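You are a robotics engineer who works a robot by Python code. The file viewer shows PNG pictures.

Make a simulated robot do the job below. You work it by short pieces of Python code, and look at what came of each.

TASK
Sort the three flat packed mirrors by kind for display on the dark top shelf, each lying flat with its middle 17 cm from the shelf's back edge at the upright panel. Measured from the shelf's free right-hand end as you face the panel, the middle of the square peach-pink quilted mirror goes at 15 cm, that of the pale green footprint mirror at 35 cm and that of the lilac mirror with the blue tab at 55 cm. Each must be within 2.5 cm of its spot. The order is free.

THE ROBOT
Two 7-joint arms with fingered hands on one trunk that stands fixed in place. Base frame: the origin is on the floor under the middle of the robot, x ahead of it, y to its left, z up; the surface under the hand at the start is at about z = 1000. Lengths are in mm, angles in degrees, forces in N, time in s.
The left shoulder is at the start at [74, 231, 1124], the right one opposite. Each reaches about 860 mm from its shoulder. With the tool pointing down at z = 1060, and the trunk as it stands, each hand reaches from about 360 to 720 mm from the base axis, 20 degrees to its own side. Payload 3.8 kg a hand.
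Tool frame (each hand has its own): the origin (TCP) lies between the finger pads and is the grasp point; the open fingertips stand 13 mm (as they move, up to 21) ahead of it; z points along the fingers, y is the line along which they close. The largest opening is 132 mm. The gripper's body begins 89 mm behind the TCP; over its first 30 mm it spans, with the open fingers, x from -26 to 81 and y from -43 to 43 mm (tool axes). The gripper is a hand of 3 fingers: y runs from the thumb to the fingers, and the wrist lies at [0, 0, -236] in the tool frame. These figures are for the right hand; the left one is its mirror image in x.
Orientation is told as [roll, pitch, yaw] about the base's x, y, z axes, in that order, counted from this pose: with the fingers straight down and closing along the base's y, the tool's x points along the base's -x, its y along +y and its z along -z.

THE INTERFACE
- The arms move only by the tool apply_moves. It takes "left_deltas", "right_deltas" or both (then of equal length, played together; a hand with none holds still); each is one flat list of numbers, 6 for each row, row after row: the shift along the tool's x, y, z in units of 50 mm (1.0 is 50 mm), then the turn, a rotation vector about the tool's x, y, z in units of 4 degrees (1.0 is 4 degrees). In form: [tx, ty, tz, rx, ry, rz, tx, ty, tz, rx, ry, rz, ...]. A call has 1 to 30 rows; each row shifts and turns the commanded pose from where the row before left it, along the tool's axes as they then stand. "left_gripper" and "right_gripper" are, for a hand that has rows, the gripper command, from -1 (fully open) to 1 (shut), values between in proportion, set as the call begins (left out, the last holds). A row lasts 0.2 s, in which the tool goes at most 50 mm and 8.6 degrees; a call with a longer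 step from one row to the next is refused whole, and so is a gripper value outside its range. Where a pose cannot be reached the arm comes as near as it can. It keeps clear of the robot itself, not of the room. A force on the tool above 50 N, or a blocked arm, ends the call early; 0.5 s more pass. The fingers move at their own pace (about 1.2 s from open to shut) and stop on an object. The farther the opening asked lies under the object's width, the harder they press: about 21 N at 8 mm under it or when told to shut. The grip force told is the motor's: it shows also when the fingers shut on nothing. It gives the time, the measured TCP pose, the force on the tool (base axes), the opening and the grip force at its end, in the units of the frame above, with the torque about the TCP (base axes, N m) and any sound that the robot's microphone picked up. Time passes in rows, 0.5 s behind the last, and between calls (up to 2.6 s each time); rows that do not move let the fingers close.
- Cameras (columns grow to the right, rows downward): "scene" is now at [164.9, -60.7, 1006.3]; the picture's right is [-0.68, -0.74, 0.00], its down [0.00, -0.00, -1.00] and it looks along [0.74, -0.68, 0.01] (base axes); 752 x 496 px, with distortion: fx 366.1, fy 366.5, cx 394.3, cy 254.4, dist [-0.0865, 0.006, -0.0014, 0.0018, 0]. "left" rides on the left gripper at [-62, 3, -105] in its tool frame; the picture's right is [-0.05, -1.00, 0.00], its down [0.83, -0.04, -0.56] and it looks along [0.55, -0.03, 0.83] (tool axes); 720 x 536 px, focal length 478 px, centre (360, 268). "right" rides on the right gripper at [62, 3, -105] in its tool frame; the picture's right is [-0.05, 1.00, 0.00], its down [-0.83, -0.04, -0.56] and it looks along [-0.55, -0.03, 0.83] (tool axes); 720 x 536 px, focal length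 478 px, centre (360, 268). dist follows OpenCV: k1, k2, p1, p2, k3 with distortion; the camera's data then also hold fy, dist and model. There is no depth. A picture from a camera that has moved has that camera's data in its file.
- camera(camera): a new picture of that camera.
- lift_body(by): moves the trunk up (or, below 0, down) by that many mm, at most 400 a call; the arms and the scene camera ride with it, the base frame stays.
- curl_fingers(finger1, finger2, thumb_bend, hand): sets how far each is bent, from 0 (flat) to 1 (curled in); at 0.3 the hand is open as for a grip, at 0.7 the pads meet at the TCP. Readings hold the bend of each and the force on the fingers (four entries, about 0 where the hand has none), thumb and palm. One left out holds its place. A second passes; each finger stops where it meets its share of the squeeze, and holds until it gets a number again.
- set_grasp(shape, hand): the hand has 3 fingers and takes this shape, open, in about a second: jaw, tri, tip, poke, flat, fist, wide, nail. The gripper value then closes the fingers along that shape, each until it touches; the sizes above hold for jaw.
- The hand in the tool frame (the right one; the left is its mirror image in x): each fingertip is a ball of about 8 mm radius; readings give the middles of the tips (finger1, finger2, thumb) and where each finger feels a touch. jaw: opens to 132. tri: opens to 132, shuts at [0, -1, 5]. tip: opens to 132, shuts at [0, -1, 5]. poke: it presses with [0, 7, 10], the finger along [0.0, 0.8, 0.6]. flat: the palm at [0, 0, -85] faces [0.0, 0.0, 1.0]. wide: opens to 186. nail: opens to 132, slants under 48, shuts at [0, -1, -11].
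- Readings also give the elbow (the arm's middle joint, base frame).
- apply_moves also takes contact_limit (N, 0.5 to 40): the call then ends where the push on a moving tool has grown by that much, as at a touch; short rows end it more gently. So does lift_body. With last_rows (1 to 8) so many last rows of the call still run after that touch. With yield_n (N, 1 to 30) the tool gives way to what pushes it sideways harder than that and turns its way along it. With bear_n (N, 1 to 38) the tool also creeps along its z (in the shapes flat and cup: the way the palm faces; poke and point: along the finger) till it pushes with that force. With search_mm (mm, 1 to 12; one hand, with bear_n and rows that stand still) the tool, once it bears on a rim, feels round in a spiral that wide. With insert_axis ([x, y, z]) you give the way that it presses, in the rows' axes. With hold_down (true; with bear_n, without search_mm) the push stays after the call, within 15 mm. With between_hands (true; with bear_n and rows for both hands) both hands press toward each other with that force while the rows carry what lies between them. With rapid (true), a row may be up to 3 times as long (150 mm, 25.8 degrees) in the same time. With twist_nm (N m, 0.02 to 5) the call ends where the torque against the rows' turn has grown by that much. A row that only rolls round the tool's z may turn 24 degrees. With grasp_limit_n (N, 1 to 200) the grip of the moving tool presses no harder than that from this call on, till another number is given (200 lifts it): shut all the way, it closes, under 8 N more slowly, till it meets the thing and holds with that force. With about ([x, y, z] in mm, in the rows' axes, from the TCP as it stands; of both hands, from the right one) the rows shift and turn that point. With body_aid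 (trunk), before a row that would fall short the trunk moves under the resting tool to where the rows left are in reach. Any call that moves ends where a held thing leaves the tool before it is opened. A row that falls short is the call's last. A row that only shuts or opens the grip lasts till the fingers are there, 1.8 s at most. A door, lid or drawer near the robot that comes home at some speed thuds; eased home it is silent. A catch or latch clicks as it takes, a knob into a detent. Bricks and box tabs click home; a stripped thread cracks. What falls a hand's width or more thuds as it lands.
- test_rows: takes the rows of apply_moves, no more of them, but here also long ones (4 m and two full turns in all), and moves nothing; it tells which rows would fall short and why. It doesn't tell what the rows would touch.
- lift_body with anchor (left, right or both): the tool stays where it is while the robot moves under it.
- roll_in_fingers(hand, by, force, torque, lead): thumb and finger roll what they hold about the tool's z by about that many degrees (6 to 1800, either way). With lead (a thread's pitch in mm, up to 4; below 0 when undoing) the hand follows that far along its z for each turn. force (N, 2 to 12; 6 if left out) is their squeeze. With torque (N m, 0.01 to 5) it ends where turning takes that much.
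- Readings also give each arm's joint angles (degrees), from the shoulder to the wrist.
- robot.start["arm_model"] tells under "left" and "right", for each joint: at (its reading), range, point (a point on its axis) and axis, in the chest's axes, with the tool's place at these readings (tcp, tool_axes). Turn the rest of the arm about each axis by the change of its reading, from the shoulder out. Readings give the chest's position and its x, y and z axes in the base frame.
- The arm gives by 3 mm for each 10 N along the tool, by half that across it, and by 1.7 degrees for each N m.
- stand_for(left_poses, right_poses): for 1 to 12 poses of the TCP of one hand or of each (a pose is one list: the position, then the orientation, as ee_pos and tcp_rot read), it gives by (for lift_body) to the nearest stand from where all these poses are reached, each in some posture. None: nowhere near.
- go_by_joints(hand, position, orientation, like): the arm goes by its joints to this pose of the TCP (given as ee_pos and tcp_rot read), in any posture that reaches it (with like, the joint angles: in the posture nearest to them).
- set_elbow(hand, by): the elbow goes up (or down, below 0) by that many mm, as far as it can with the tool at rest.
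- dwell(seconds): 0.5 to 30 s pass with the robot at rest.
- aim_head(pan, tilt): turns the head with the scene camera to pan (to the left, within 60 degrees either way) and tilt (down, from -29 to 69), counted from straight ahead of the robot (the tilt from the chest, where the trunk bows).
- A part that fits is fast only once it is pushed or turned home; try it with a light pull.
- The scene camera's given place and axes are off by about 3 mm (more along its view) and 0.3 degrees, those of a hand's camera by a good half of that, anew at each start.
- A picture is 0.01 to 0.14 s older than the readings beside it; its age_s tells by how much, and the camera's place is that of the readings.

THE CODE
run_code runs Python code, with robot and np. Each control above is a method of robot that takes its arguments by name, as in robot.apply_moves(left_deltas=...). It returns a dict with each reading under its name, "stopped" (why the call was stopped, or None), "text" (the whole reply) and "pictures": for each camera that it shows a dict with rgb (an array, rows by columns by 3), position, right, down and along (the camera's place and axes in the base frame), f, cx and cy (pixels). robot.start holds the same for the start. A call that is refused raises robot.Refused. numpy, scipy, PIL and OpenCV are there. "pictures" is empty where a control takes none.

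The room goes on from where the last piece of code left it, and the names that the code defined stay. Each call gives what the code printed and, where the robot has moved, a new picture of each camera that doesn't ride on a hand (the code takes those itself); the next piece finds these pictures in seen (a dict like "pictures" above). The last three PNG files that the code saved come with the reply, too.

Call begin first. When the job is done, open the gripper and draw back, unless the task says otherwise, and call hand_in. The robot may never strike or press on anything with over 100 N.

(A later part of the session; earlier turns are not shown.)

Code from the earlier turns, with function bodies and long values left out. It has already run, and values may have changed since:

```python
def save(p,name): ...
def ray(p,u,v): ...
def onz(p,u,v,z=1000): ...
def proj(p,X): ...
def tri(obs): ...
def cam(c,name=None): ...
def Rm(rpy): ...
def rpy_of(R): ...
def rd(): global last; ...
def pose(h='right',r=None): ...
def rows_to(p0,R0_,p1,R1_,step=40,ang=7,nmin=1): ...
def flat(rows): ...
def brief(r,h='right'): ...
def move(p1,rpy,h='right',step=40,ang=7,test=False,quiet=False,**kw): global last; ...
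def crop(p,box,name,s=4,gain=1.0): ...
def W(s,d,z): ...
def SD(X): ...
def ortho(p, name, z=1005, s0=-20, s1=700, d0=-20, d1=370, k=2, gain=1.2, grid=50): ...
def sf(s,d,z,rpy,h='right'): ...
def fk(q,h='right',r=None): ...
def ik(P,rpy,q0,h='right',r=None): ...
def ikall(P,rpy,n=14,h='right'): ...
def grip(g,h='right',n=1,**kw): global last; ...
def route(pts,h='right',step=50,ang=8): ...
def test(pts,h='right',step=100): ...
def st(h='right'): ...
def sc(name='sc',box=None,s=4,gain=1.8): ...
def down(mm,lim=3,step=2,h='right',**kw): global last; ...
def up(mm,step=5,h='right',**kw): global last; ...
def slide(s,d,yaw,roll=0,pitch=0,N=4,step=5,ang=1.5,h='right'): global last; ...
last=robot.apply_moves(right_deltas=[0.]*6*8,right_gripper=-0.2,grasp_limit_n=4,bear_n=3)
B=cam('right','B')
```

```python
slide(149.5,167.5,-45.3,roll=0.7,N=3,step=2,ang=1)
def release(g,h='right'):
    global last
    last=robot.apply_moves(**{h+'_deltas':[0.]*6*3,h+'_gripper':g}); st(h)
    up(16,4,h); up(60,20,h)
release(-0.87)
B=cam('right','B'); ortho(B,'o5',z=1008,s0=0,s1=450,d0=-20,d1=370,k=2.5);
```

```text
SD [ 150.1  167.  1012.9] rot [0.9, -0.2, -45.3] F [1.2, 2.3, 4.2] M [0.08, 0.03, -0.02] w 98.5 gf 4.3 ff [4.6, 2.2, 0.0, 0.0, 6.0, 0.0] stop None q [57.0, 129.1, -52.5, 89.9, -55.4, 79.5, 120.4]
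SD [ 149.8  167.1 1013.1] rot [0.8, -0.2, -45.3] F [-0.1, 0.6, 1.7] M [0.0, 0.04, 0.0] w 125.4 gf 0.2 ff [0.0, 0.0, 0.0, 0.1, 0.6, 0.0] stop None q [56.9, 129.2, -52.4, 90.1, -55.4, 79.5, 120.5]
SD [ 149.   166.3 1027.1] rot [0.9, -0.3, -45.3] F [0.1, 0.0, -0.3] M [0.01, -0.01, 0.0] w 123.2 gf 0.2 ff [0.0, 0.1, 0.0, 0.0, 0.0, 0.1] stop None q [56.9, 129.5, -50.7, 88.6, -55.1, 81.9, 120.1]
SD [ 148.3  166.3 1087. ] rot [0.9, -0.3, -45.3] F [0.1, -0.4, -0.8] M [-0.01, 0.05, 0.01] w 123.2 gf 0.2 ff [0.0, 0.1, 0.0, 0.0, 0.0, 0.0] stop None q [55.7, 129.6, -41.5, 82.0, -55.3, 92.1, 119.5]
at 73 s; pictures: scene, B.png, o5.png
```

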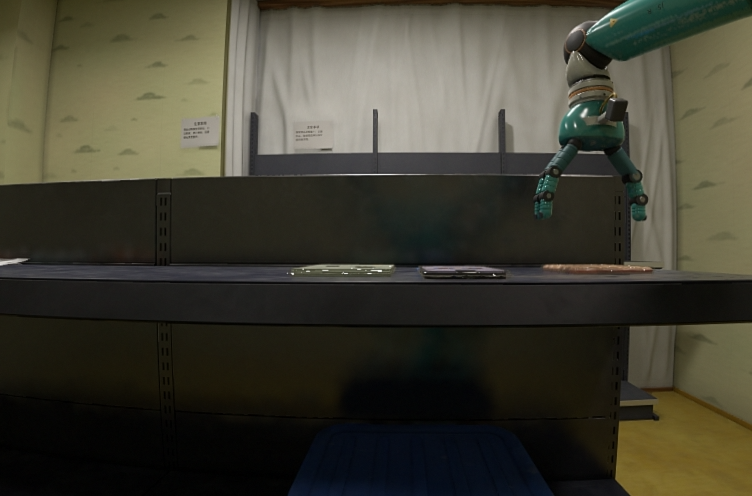

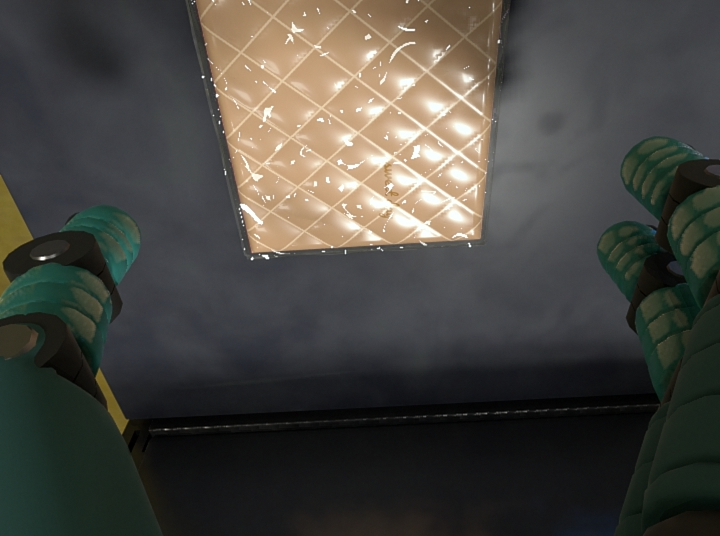

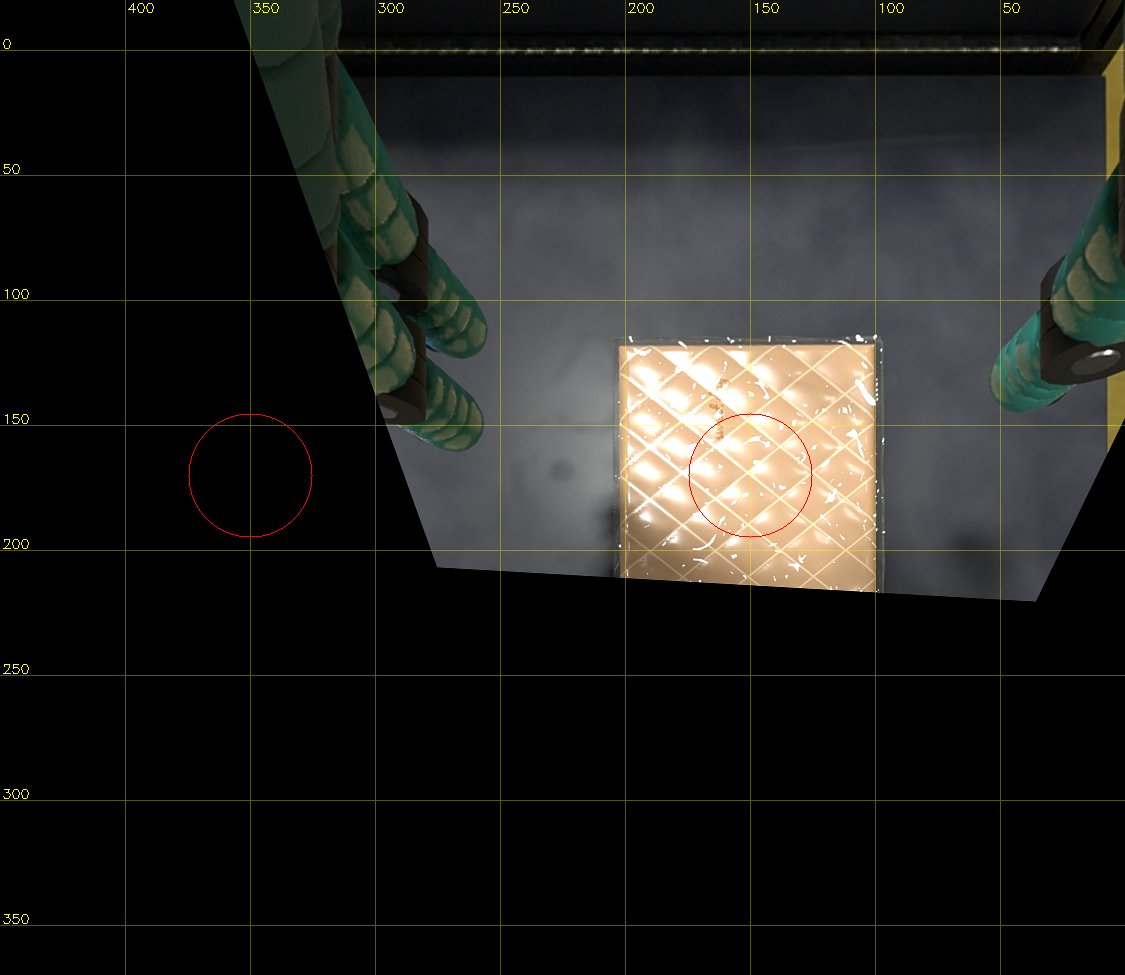

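```python
move(W(356,253,1110),[0.5,0,-45],quiet=True); st()
Z=1013
Y=[0,0,-45]; Y2=[0,0,45]
print('a'); test([(W(356,253,Z),Y),(W(305,250,Z),Y),(W(305,250,Z),Y2),(W(300,274,Z),Y2)])
print('b'); test([(W(488,201,1100),Y),(W(488,201,Z),Y),(W(465,120,Z),Y),(W(350,120,Z),Y)])
print('c'); test([(W(300,274,1100),Y2),(W(300,274,Z),Y2),(W(540,274,Z),Y2),(W(545,245,Z),Y2),(W(545,240,Z),Y),(W(550,175,Z),Y)])
qB=[120,105,-90,100,-65,90,150]
for s,d,z,y in ((356,253,1110,-45),(356,253,Z,-45),(305,250,Z,45),(488,201,Z,-45),(465,120,Z,-45),(350,120,Z,-45),(540,274,Z,45),(545,240,Z,-45),(550,175,Z,-45)):
    q,e=ik(W(s,d,z),[0,0,y],qB); print((s,d,z,y),q,e,fk(q)[2][3].round(0))
```

```text
SD [ 360.   251.3 1108.9] rot [0.1, 0.1, -45.4] F [0.8, 0.1, -0.3] M [-0.03, 0.0, 0.03] w 123.2 gf 0.0 ff [0.1, 0.1, 0.1, 0.0, 0.0, 0.0] stop None q [11.2, 135.0, 16.2, 92.0, -46.8, 89.5, 151.4]
a
every row is in reach
right fingertips at the last pose, as now bent (base frame): [[309.0, -389.0, 1009.0], [327.0, -373.0, 1009.0], [418.0, -480.0, 1010.0]]
b
right hand would fall short: row 4 (row 4: joint 2 at its end (1 is at the shoulder); short by 29.0 mm and 0.0 degrees; another posture of the arm reaches the last pose; with body_aid the robot looks for a place from which the rows are in reach)
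right fingertips at the last pose, as now bent (base frame): [[553.0, -445.0, 1009.0], [569.0, -463.0, 1009.0], [462.0, -554.0, 1010.0]]
c
every row is in reach
right fingertips at the last pose, as now bent (base frame): [[654.0, -264.0, 1009.0], [671.0, -282.0, 1009.0], [564.0, -373.0, 1010.0]]
(356, 253, 1110, -45) [131. 101. -84. 100. -67. 108. 165.] 0.0 [ 166. -523. 1243.]
(356, 253, 1013, -45) [122. 104. -89. 110. -72.  93. 166.] 0.0 [ 155. -532. 1227.]
(305, 250, 1013, 45) [121. 112. -89. 112. -72.  94.  70.] 0.0 [ 111. -543. 1220.]
(488, 201, 1013, -45) [122.  79. -92.  82. -71.  91. 163.] 0.0 [ 277. -464. 1232.]
(465, 120, 1013, -45) [120.  74. -94.  60. -72.  93. 146.] 0.0 [ 299. -447. 1223.]
(350, 120, 1013, -45) [119.  93. -93.  75. -73.  93. 142.] 0.0 [ 213. -511. 1224.]
(540, 274, 1013, 45) [121.  73. -86.  90. -72.  92.  88.] 0.0 [ 302. -441. 1230.]
(545, 240, 1013, -45) [124.  71. -92.  82. -70.  90. 171.] 0.0 [ 308. -431. 1238.]
(550, 175, 1013, -45) [122.  65. -93.  62. -71.  92. 157.] 0.0 [ 330. -406. 1227.]
at 75 s; pictures: scene
```

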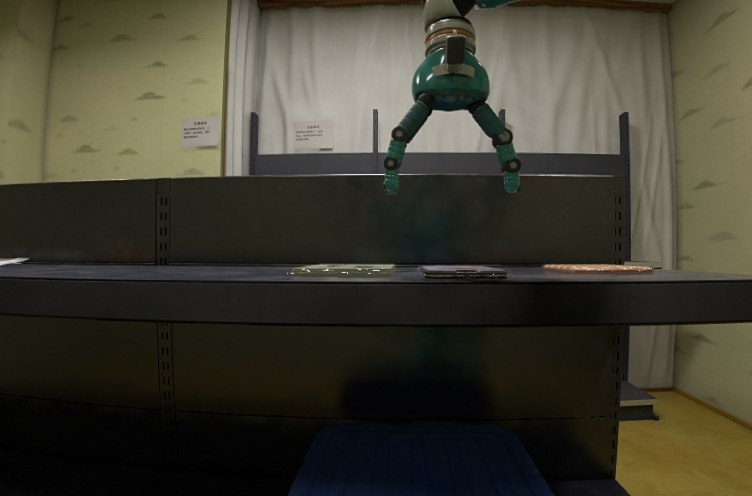

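```python
grip(-0.53,n=2,grasp_limit_n=200)
move(W(355.5,253,1035),[0.7,0,-45],step=20,quiet=True); st()
move(W(355.5,253,1030),[0.7,0,-45],step=20,quiet=True); st(); print(last['right_fingertips'])
def tips(h='right'):
    p,R=pose(h); return [SD(p+R@np.array(t)) for t in last[h+'_fingertips']]
print(tips())
B=cam('right','B'); ortho(B,'o5',z=1008,s0=200,s1=560,d0=80,d1=370,k=3);
```

```text
SD [ 354.2  253.1 1035.6] rot [0.7, -0.2, -44.8] F [-0.1, 0.3, -0.8] M [0.01, -0.02, 0.04] w 98.8 gf 0.0 ff [0.1, 0.0, 0.0, 0.0, 0.0, 0.1] stop None q [10.9, 129.3, 11.9, 102.0, -53.4, 80.1, 155.1]
SD [ 354.8  253.5 1030.1] rot [0.6, -0.2, -44.9] F [-0.3, 0.7, -0.2] M [0.03, 0.02, -0.02] w 98.8 gf 0.1 ff [0.0, 0.0, 0.0, 0.0, 0.0, 0.1] stop None q [10.0, 129.4, 11.9, 102.4, -53.5, 79.1, 155.2]
[[11.0, 57.7, 4.6], [-11.7, 58.4, 5.3], [-0.6, -59.0, 3.8]]
[array([ 412.6,  264.5, 1026.1]), array([ 413.3,  241.8, 1025.5]), array([ 295.9,  252.8, 1025.7])]
at 78 s; pictures: scene, B.png, o5.png
```

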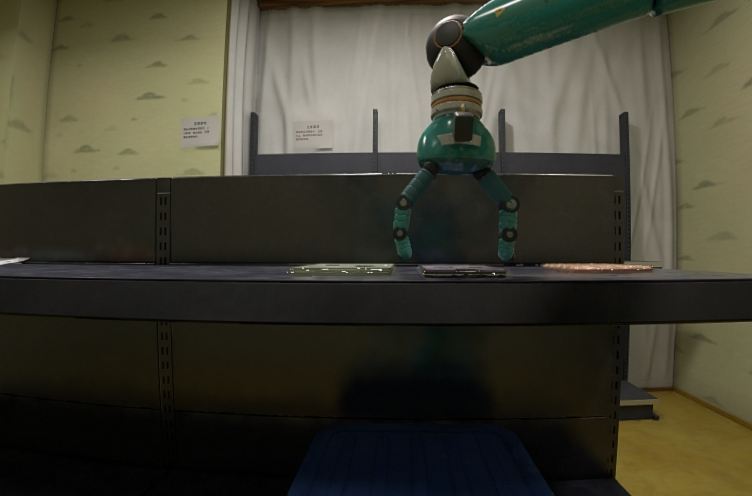

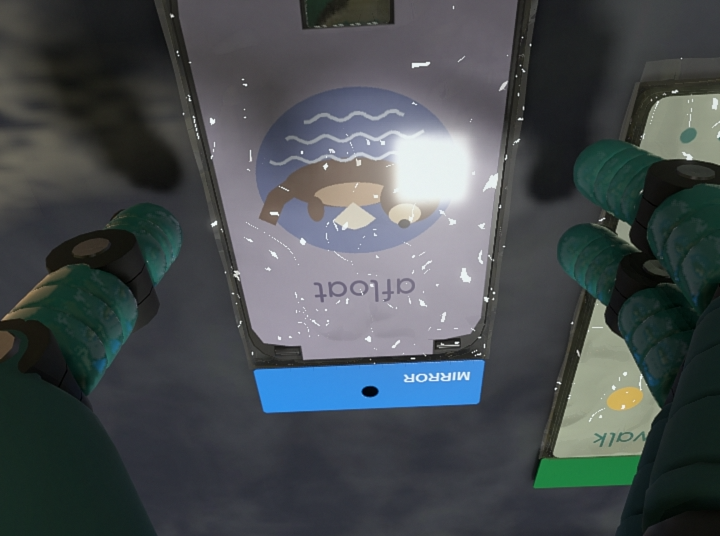

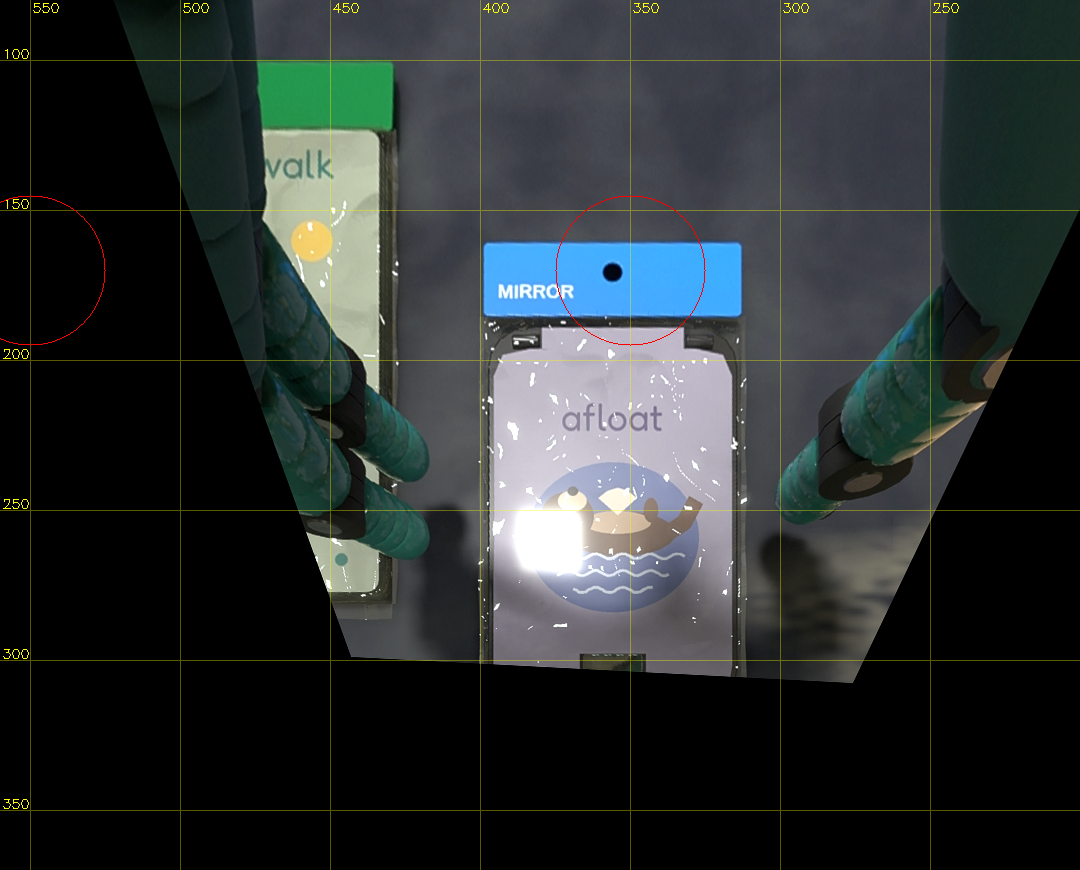

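```python
down(22,2.5,1.5); print(last.get('right_touch'),tips())
if SD(pose()[0])[2]<1016:
    last=robot.apply_moves(right_deltas=[0.]*6*8,right_gripper=0.05,grasp_limit_n=4,bear_n=3); st(); print(last['right_fingertips'],last.get('right_touch'))
B=cam('right','B'); sc();
```

```text
SD [ 354.6  254.1 1012.7] rot [0.6, -0.2, -44.8] F [-0.1, 0.1, -0.5] M [-0.04, 0.03, 0.01] w 98.7 gf 0.1 ff [0.0, 0.0, 0.0, 0.0, 0.5, 0.1] stop stopped in row 14 (right hand): the force on the tool changed by as much as was asked; the commanded pose now lies on the row's line, as far along as the tool got q [8.6, 129.1, 11.3, 104.0, -54.5, 76.5, 155.8]
[None, None, [1.4, -63.7, 12.5]] [array([ 412.3,  265.2, 1008.7]), array([ 413.1,  242.5, 1008.1]), array([ 295.7,  253.3, 1008.3])]
SD [ 354.4  253.6 1013. ] rot [0.7, -0.2, -44.8] F [0.7, -0.1, 3.3] M [-0.02, -0.02, 0.01] w 80.2 gf 4.1 ff [2.6, 2.5, 0.0, 0.0, 4.6, 0.0] stop None q [8.7, 129.0, 11.2, 103.9, -54.6, 76.5, 155.7]
[[12.1, 46.9, 4.9], [-12.1, 47.2, 5.0], [0.1, -51.8, 3.7]] [[12.6, 43.6, 8.1], [-10.9, 43.2, 8.1], [0.2, -48.9, 6.9]]
at 84 s; pictures: scene, B.png, sc.png
```

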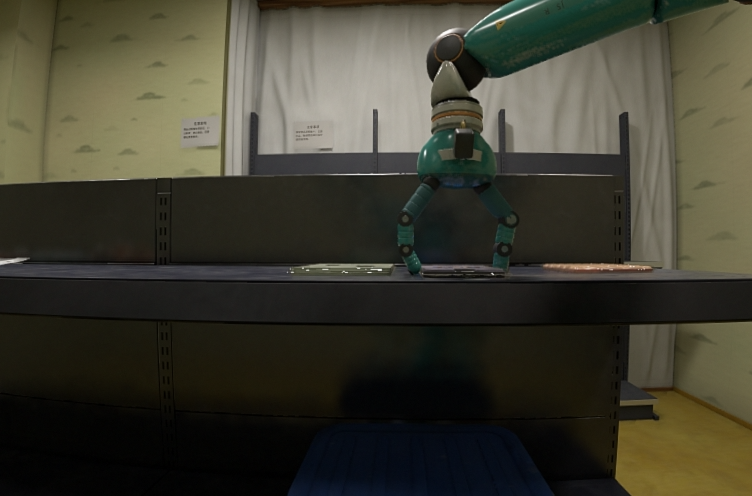

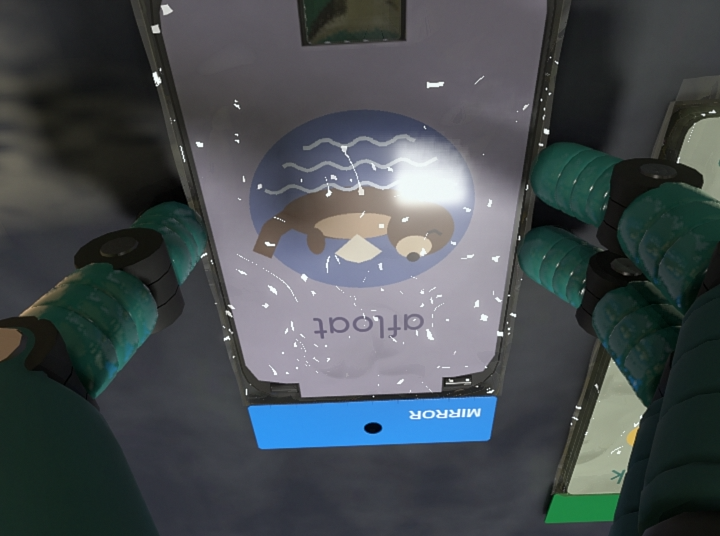

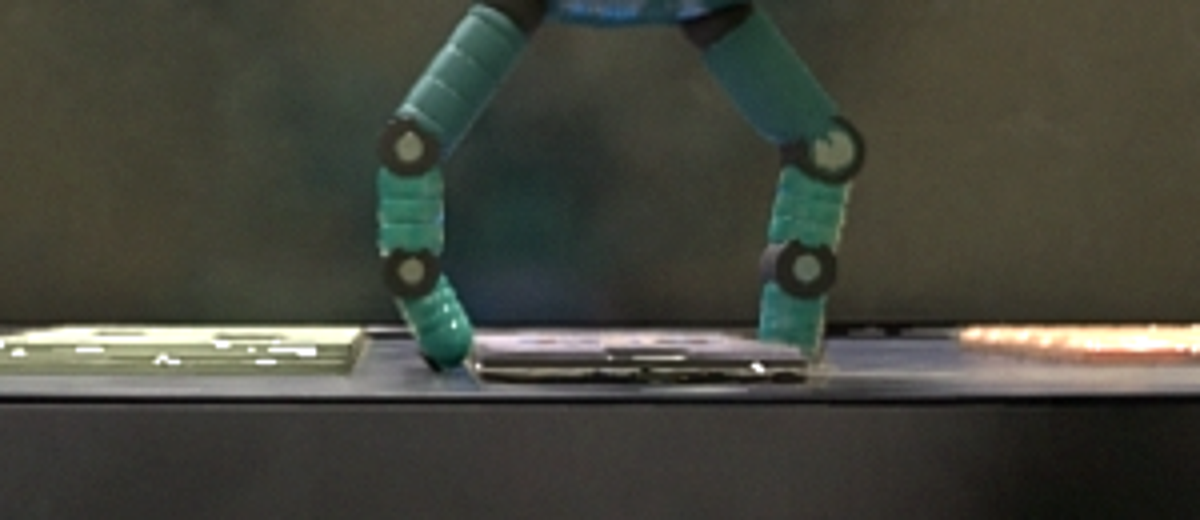

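```python
slide(305,247,-45,roll=0.7,N=3,step=3.5)
if not last['stopped'] and last['right_width']>76:
    slide(305,247,0,roll=0.7,N=3,step=3.5,ang=2)
B=cam('right','B'); ortho(B,'o5',z=1008,s0=100,s1=560,d0=80,d1=370,k=2.5);
```

```text
SD [ 305.2  247.7 1013.3] rot [0.7, -0.2, -45.2] F [1.7, 0.7, 2.6] M [0.02, -0.03, -0.02] w 80.1 gf 4.0 ff [2.9, 3.0, 0.0, 0.0, 5.4, 0.0] stop None q [37.2, 122.6, -14.3, 108.1, -59.8, 81.8, 154.1]
SD [ 304.8  248.  1013.3] rot [0.6, -0.1, -0.3] F [-0.3, 0.5, 3.6] M [0.0, 0.02, -0.06] w 79.2 gf 3.6 ff [3.2, 3.1, 0.0, 0.0, 5.2, 0.0] stop None q [42.2, 118.5, -15.9, 107.9, -62.6, 86.2, 110.8]
at 93 s; pictures: scene, B.png, o5.png
```

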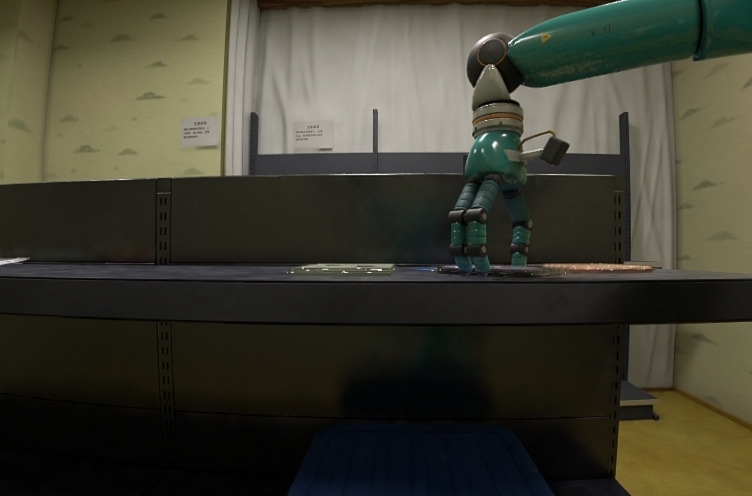

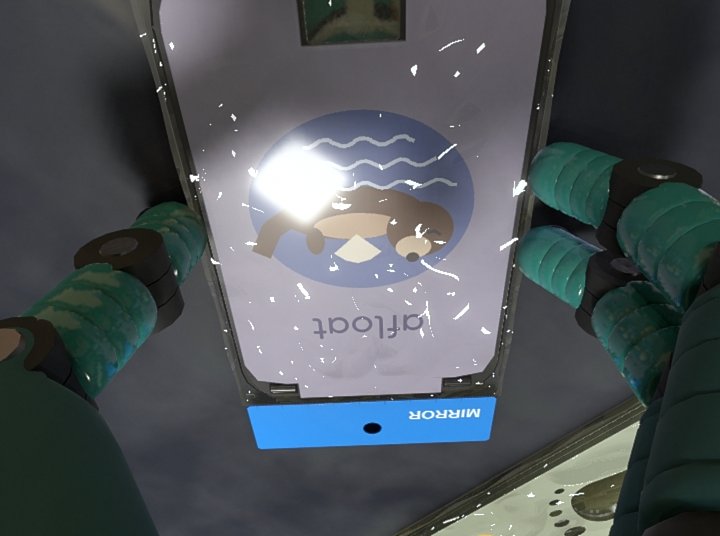

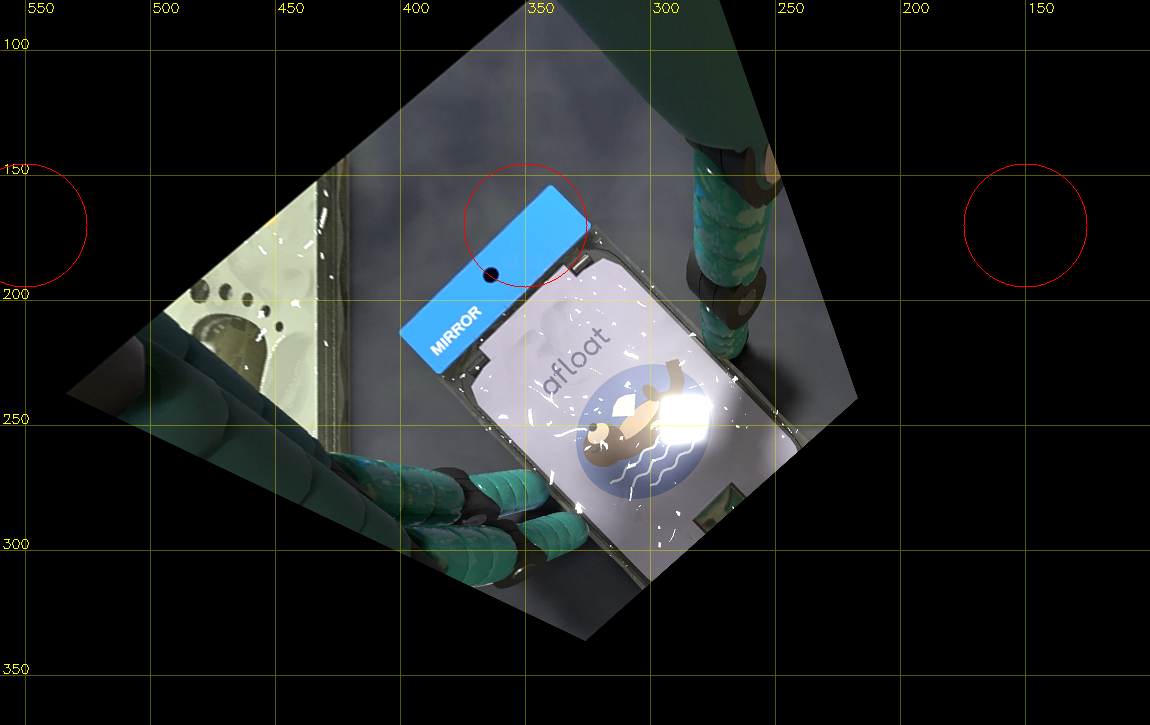

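```python
slide(302,262,45,roll=0.7,N=3,step=3.5,ang=2)
slide(300,275,45,roll=0.7,N=3,step=3)
print(tips())
B=cam('right','B'); ortho(B,'o5',z=1008,s0=100,s1=560,d0=80,d1=370,k=2.5);
```

```text
SD [ 302.8  260.  1014.1] rot [0.8, 0.3, 45.1] F [-0.9, -0.1, 3.2] M [-0.07, -0.08, -0.08] w 79.1 gf 3.8 ff [1.8, 3.0, 0.1, 0.0, 6.2, 0.0] stop None q [47.7, 119.4, -20.9, 110.9, -62.1, 86.4, 67.0]
SD [ 298.8  274.9 1013.4] rot [0.8, 0.3, 45.2] F [1.7, -0.7, 2.6] M [-0.03, -0.02, -0.02] w 78.9 gf 4.6 ff [2.0, 3.3, 0.0, 0.0, 5.6, 0.0] stop None q [49.2, 123.2, -24.0, 114.3, -59.6, 83.1, 67.0]
[array([ 286.7,  321.7, 1008.1]), array([ 310.3,  321.3, 1009.4]), array([ 299.6,  222.6, 1008.5])]
at 99 s; pictures: scene, B.png, o5.png
```

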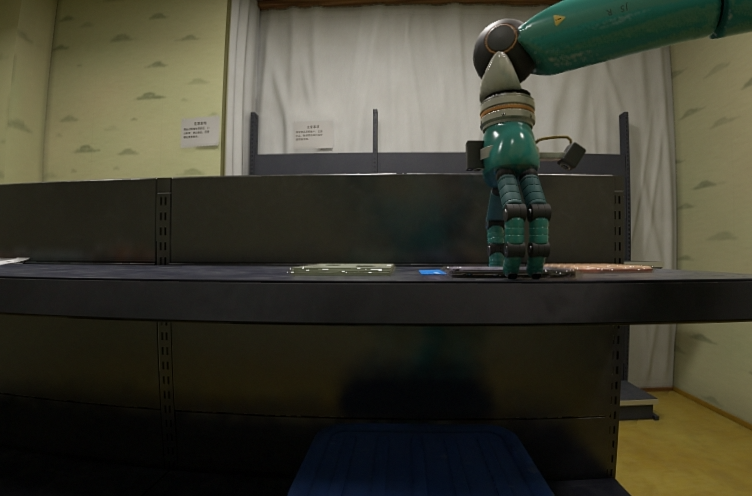

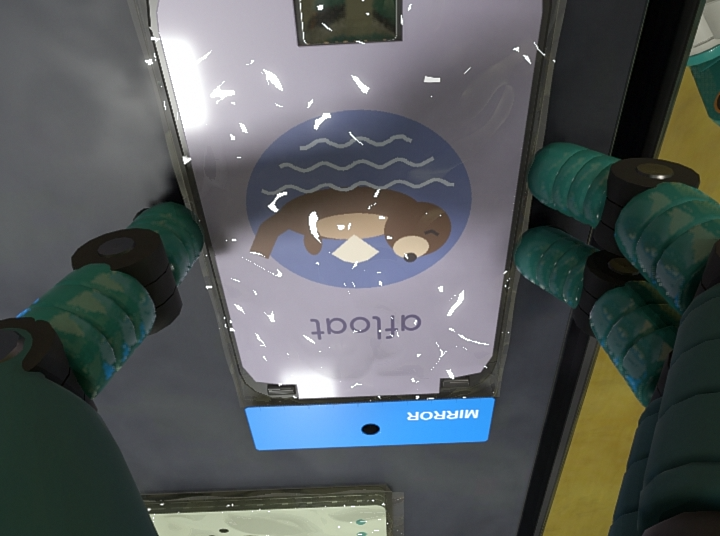

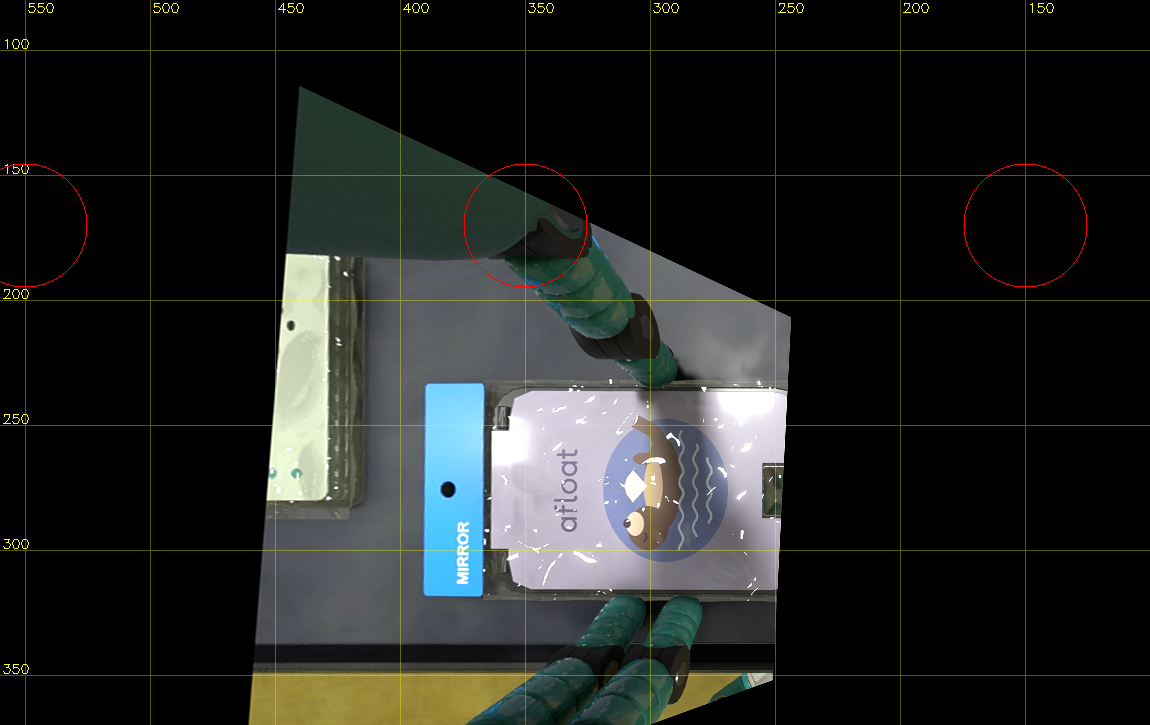

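```python
release(-0.42)
move(W(400,240,1110),[0.5,0,-20],right_gripper=-1,grasp_limit_n=200,quiet=True); st()
print('b'); test([(W(488,205,1100),Y),(W(488,205,Z),Y),(W(470,124,Z),Y),(W(350,124,Z),Y)],step=50)
print('b2'); test([(W(488,220,1100),Y),(W(488,220,Z),Y),(W(465,139,Z),Y),(W(350,139,Z),Y)],step=50)
B=cam('right','B'); ortho(B,'o5',z=1007,s0=100,s1=700,d0=-20,d1=370,k=2);
```

```text
SD [ 298.9  275.1 1013.5] rot [0.7, -0.3, 45.2] F [-0.2, -0.7, -0.4] M [-0.01, -0.04, 0.0] w 93.4 gf 0.0 ff [0.0, 0.1, 0.0, 0.0, 0.4, 0.0] stop None q [49.7, 123.8, -24.9, 114.5, -59.1, 82.3, 66.5]
SD [ 299.   276.6 1028.8] rot [0.7, -0.3, 45.2] F [-0.7, -0.6, 0.0] M [-0.05, 0.01, -0.03] w 93.0 gf 0.0 ff [0.0, 0.1, 0.0, 0.1, 0.0, 0.1] stop None q [50.2, 124.2, -23.2, 113.3, -57.9, 84.6, 66.2]
SD [ 297.7  276.6 1088.8] rot [0.8, -0.3, 45.2] F [-0.2, -0.1, 0.0] M [-0.02, -0.01, 0.02] w 93.0 gf 0.0 ff [0.0, 0.0, 0.0, 0.1, 0.0, 0.0] stop None q [48.1, 123.4, -11.8, 106.3, -55.1, 95.6, 66.0]
SD [ 402.8  237.  1109.3] rot [0.2, 0.3, -20.2] F [-0.5, -0.6, -0.8] M [0.0, -0.03, -0.03] w 131.5 gf 0.0 ff [0.0, 0.1, 0.1, 0.0, 0.1, 0.1] stop None q [-4.0, 139.0, 29.4, 83.0, -45.9, 89.8, 125.9]
b
right hand would fall short: row 6 (row 6: joint 2 at its end (1 is at the shoulder); short by 25.0 mm and 0.0 degrees; another posture of the arm reaches the last pose; with body_aid the robot looks for a place from which the rows are in reach)
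right fingertips at the last pose, as now bent (base frame): [[552.0, -438.0, 1009.0], [569.0, -455.0, 1009.0], [456.0, -552.0, 1009.0]]
b2
every row is in reach
right fingertips at the last pose, as now bent (base frame): [[542.0, -428.0, 1009.0], [559.0, -445.0, 1009.0], [445.0, -541.0, 1009.0]]
at 105 s; pictures: scene, B.png, o5.png
```

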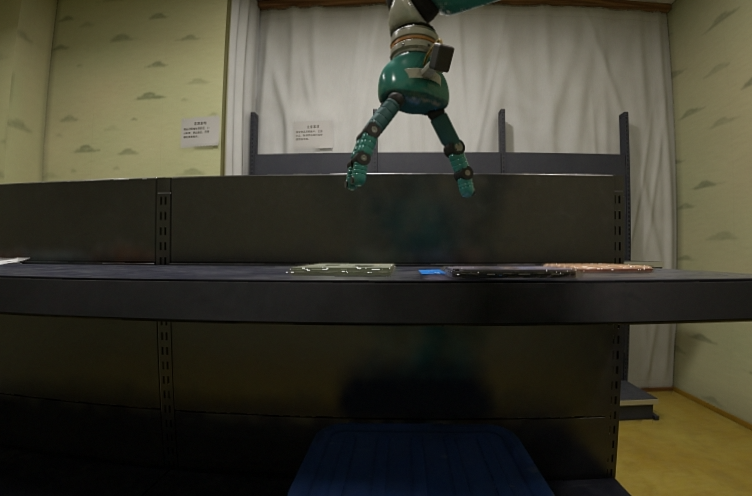

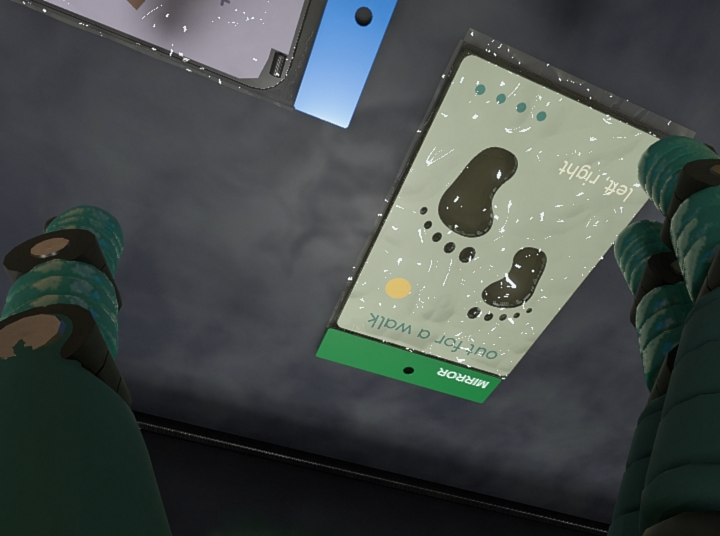

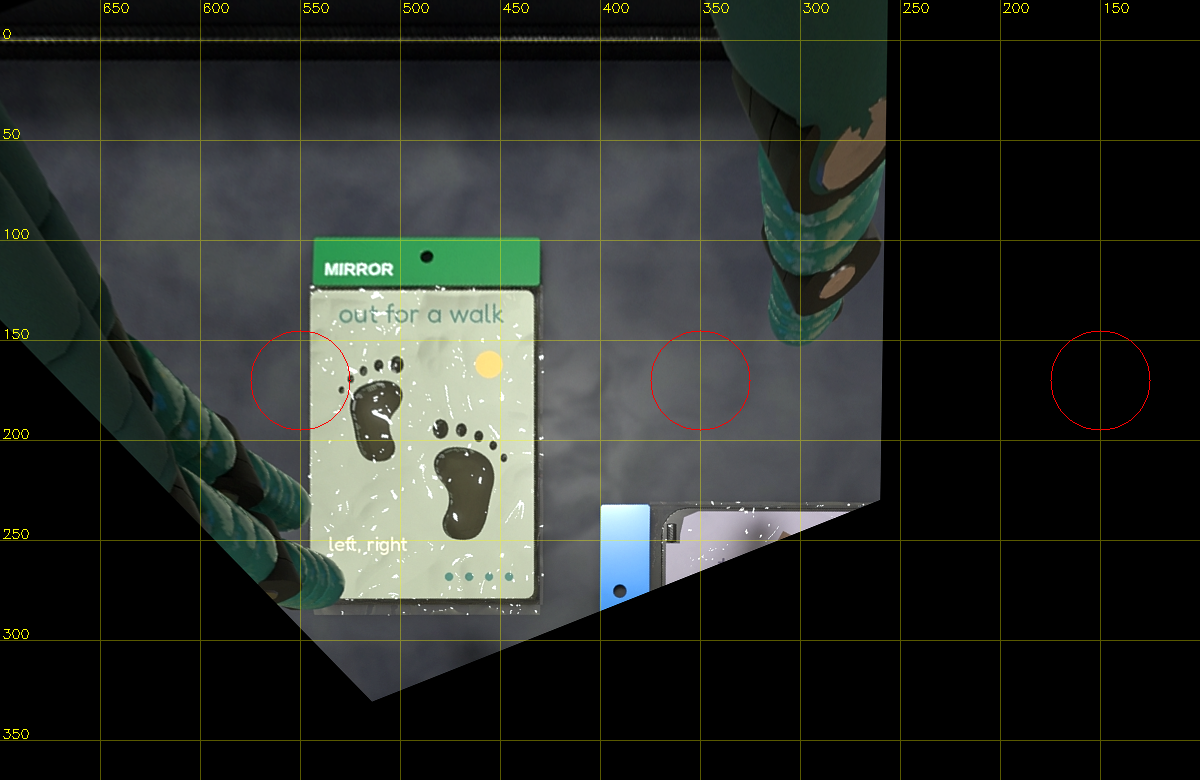

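```python
move(W(487,218,1060),[0.5,0,-45],step=25,quiet=True,right_gripper=-0.96); st()
move(W(487,218,1030),[0.5,0,-45],step=10,quiet=True); st()
move(W(487,218,1028),[0.5,0,-45],step=10,quiet=True); st(); print(tips())
B=cam('right','B'); ortho(B,'o5',z=1008,s0=330,s1=650,d0=50,d1=340,k=3);
```

```text
SD [ 487.2  219.8 1061.4] rot [0.9, 0.2, -45.3] F [-0.1, -0.3, 0.6] M [0.0, 0.04, -0.02] w 129.0 gf 0.1 ff [0.0, 0.0, 0.1, 0.0, 0.0, 0.1] stop None q [-29.4, 147.1, 50.2, 70.6, -49.0, 85.9, 153.4]
SD [ 486.3  217.9 1031.7] rot [0.4, -0.3, -44.6] F [0.3, -0.1, -0.1] M [-0.04, 0.0, 0.03] w 129.0 gf 0.1 ff [0.0, 0.0, 0.0, 0.0, 0.1, 0.0] stop None q [-31.6, 146.1, 50.2, 74.0, -51.1, 82.0, 154.1]
SD [ 486.3  217.2 1025.9] rot [0.3, 0.2, -45.1] F [-0.6, -0.5, -0.1] M [0.03, 0.06, -0.03] w 129.0 gf 0.2 ff [0.0, 0.0, 0.0, 0.1, 0.0, 0.1] stop None q [-32.2, 146.3, 50.2, 73.6, -50.6, 81.8, 154.3]
[array([ 559.8,  229. , 1022. ]), array([ 558.8,  204.9, 1021.8]), array([ 412. ,  217.2, 1021. ])]
at 108 s; pictures: scene, B.png, o5.png
```

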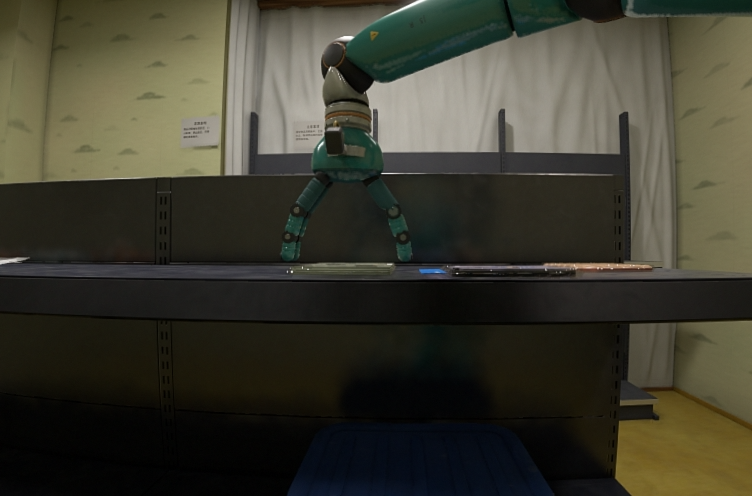

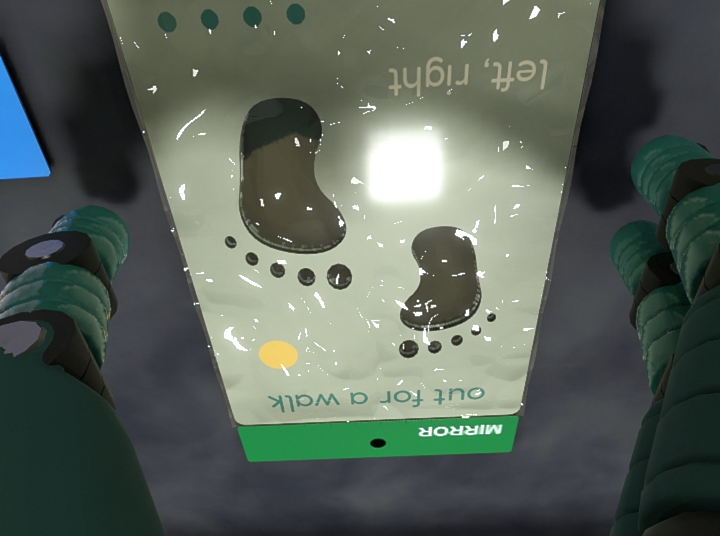

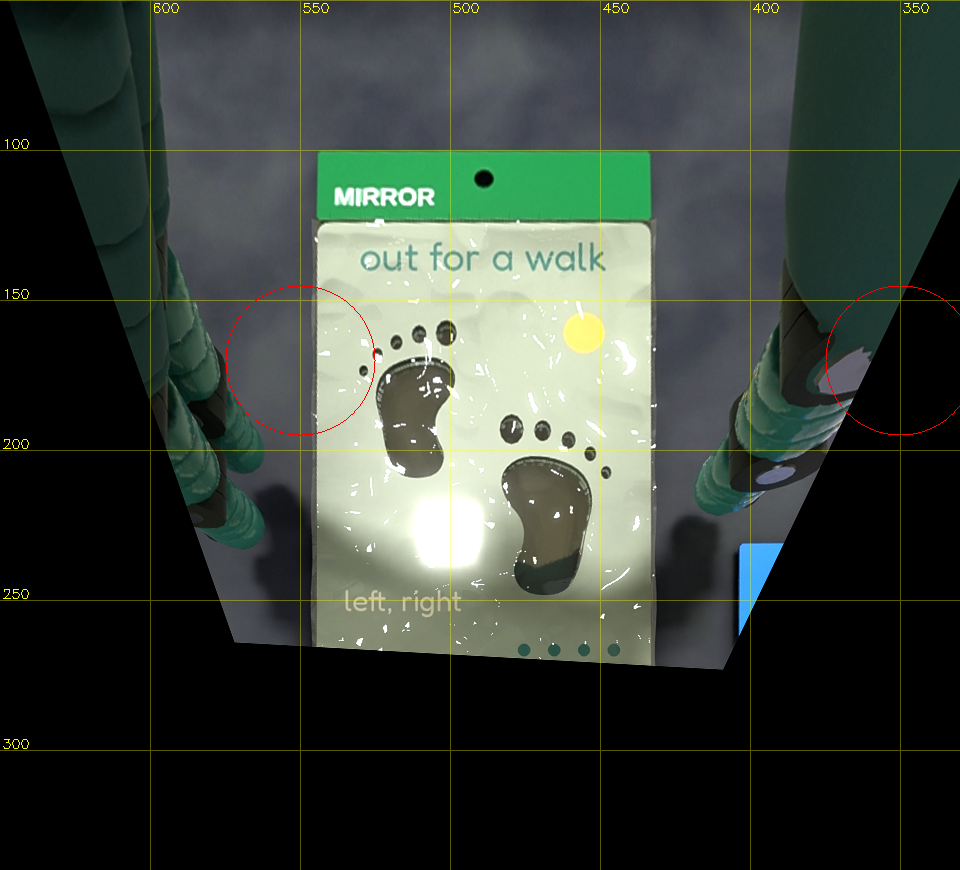

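```python
down(18,2.5,1.5); print(last.get('right_touch'),tips())
if SD(pose()[0])[2]<1016:
    last=robot.apply_moves(right_deltas=[0.]*6*8,right_gripper=-0.35,grasp_limit_n=4.5,bear_n=3); st(); print(last['right_fingertips'],last.get('right_touch'))
test([(W(468,138,Z),Y),(W(350,138,Z),Y)],step=10)
B=cam('right','B'); sc();
```

```text
SD [ 487.7  218.1 1012.8] rot [0.3, 0.2, -45.1] F [0.1, 0.2, 0.5] M [-0.01, 0.01, -0.01] w 129.0 gf 0.1 ff [0.4, 0.3, 0.1, 0.0, 0.7, 0.1] stop stopped in row 11 (right hand): the force on the tool changed by as much as was asked; the commanded pose now lies on the row's line, as far along as the tool got q [-33.2, 146.4, 49.5, 74.8, -50.6, 79.6, 154.6]
[None, None, [0.1, -73.8, 11.9]] [array([ 561.3,  230. , 1008.9]), array([ 560.3,  205.9, 1008.7]), array([ 413.5,  218.2, 1007.9])]
SD [ 487.1  218.4 1013.6] rot [0.3, 0.2, -45.1] F [0.1, 0.1, 1.8] M [-0.01, -0.03, 0.02] w 109.0 gf 4.0 ff [2.7, 2.7, 0.0, 0.0, 4.9, 0.1] stop None q [-33.0, 146.3, 49.5, 74.9, -50.7, 79.6, 154.7]
[[12.2, 61.6, 5.7], [-12.0, 61.0, 5.2], [0.0, -66.1, 4.9]] [[12.1, 57.7, 8.2], [-12.5, 57.6, 9.0], [-0.6, -61.2, 6.0]]
right hand would fall short: row 9 (row 9: joint 2 at its end (1 is at the shoulder); short by 4.0 mm and 0.0 degrees; another posture of the arm reaches the last pose; with body_aid the robot looks for a place from which the rows are in reach)
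right fingertips at the last pose, as now bent (base frame): [[535.0, -439.0, 1005.0], [552.0, -455.0, 1006.0], [454.0, -537.0, 1006.0]]
at 113 s; pictures: scene, B.png, sc.png
```

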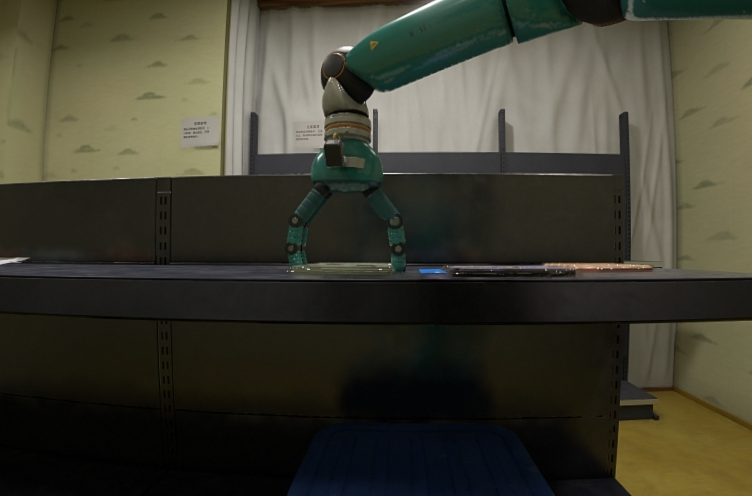

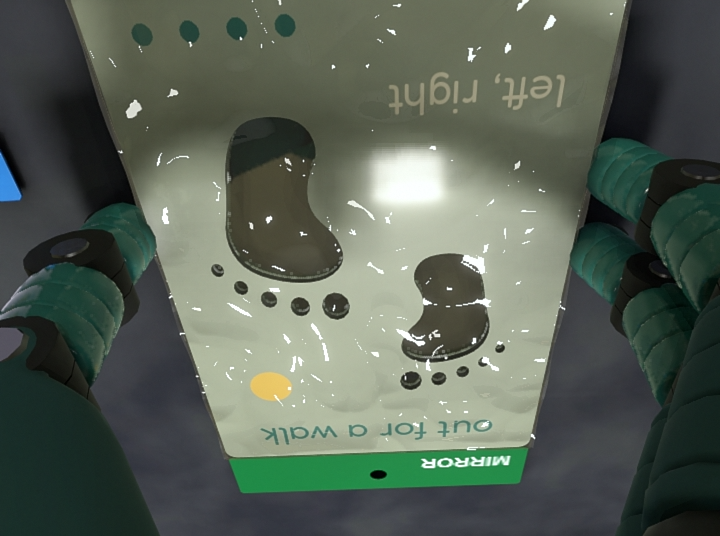

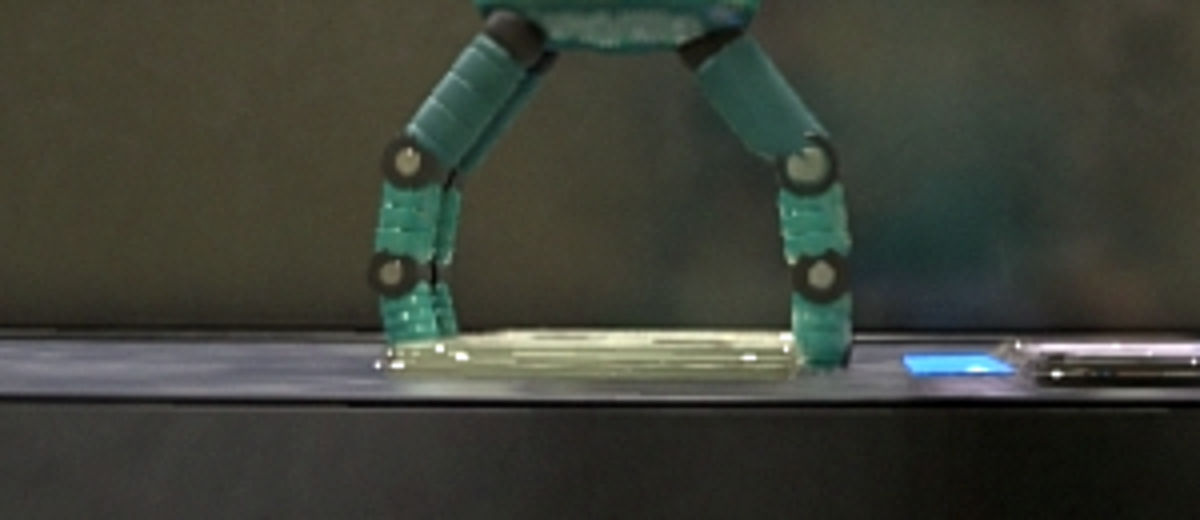

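```python
test([(W(467,153,Z),Y),(W(440,138,Z),Y),(W(350,138,Z),Y)],step=10)
slide(467,153,-45,roll=0.3,N=3,step=3.5)
B=cam('right','B'); ortho(B,'o5',z=1008,s0=250,s1=650,d0=-20,d1=340,k=2.5);
```

```text
every row is in reach
right fingertips at the last pose, as now bent (base frame): [[535.0, -439.0, 1005.0], [552.0, -456.0, 1006.0], [453.0, -537.0, 1006.0]]
SD [ 467.2  153.2 1012.7] rot [0.4, 0.2, -45.1] F [-0.3, 2.0, 2.6] M [0.0, -0.02, 0.01] w 108.6 gf 4.1 ff [2.9, 3.0, 0.0, 0.1, 4.7, 0.1] stop None q [-43.5, 147.7, 56.3, 56.6, -52.5, 85.4, 142.4]
at 118 s; pictures: scene, B.png, o5.png
```

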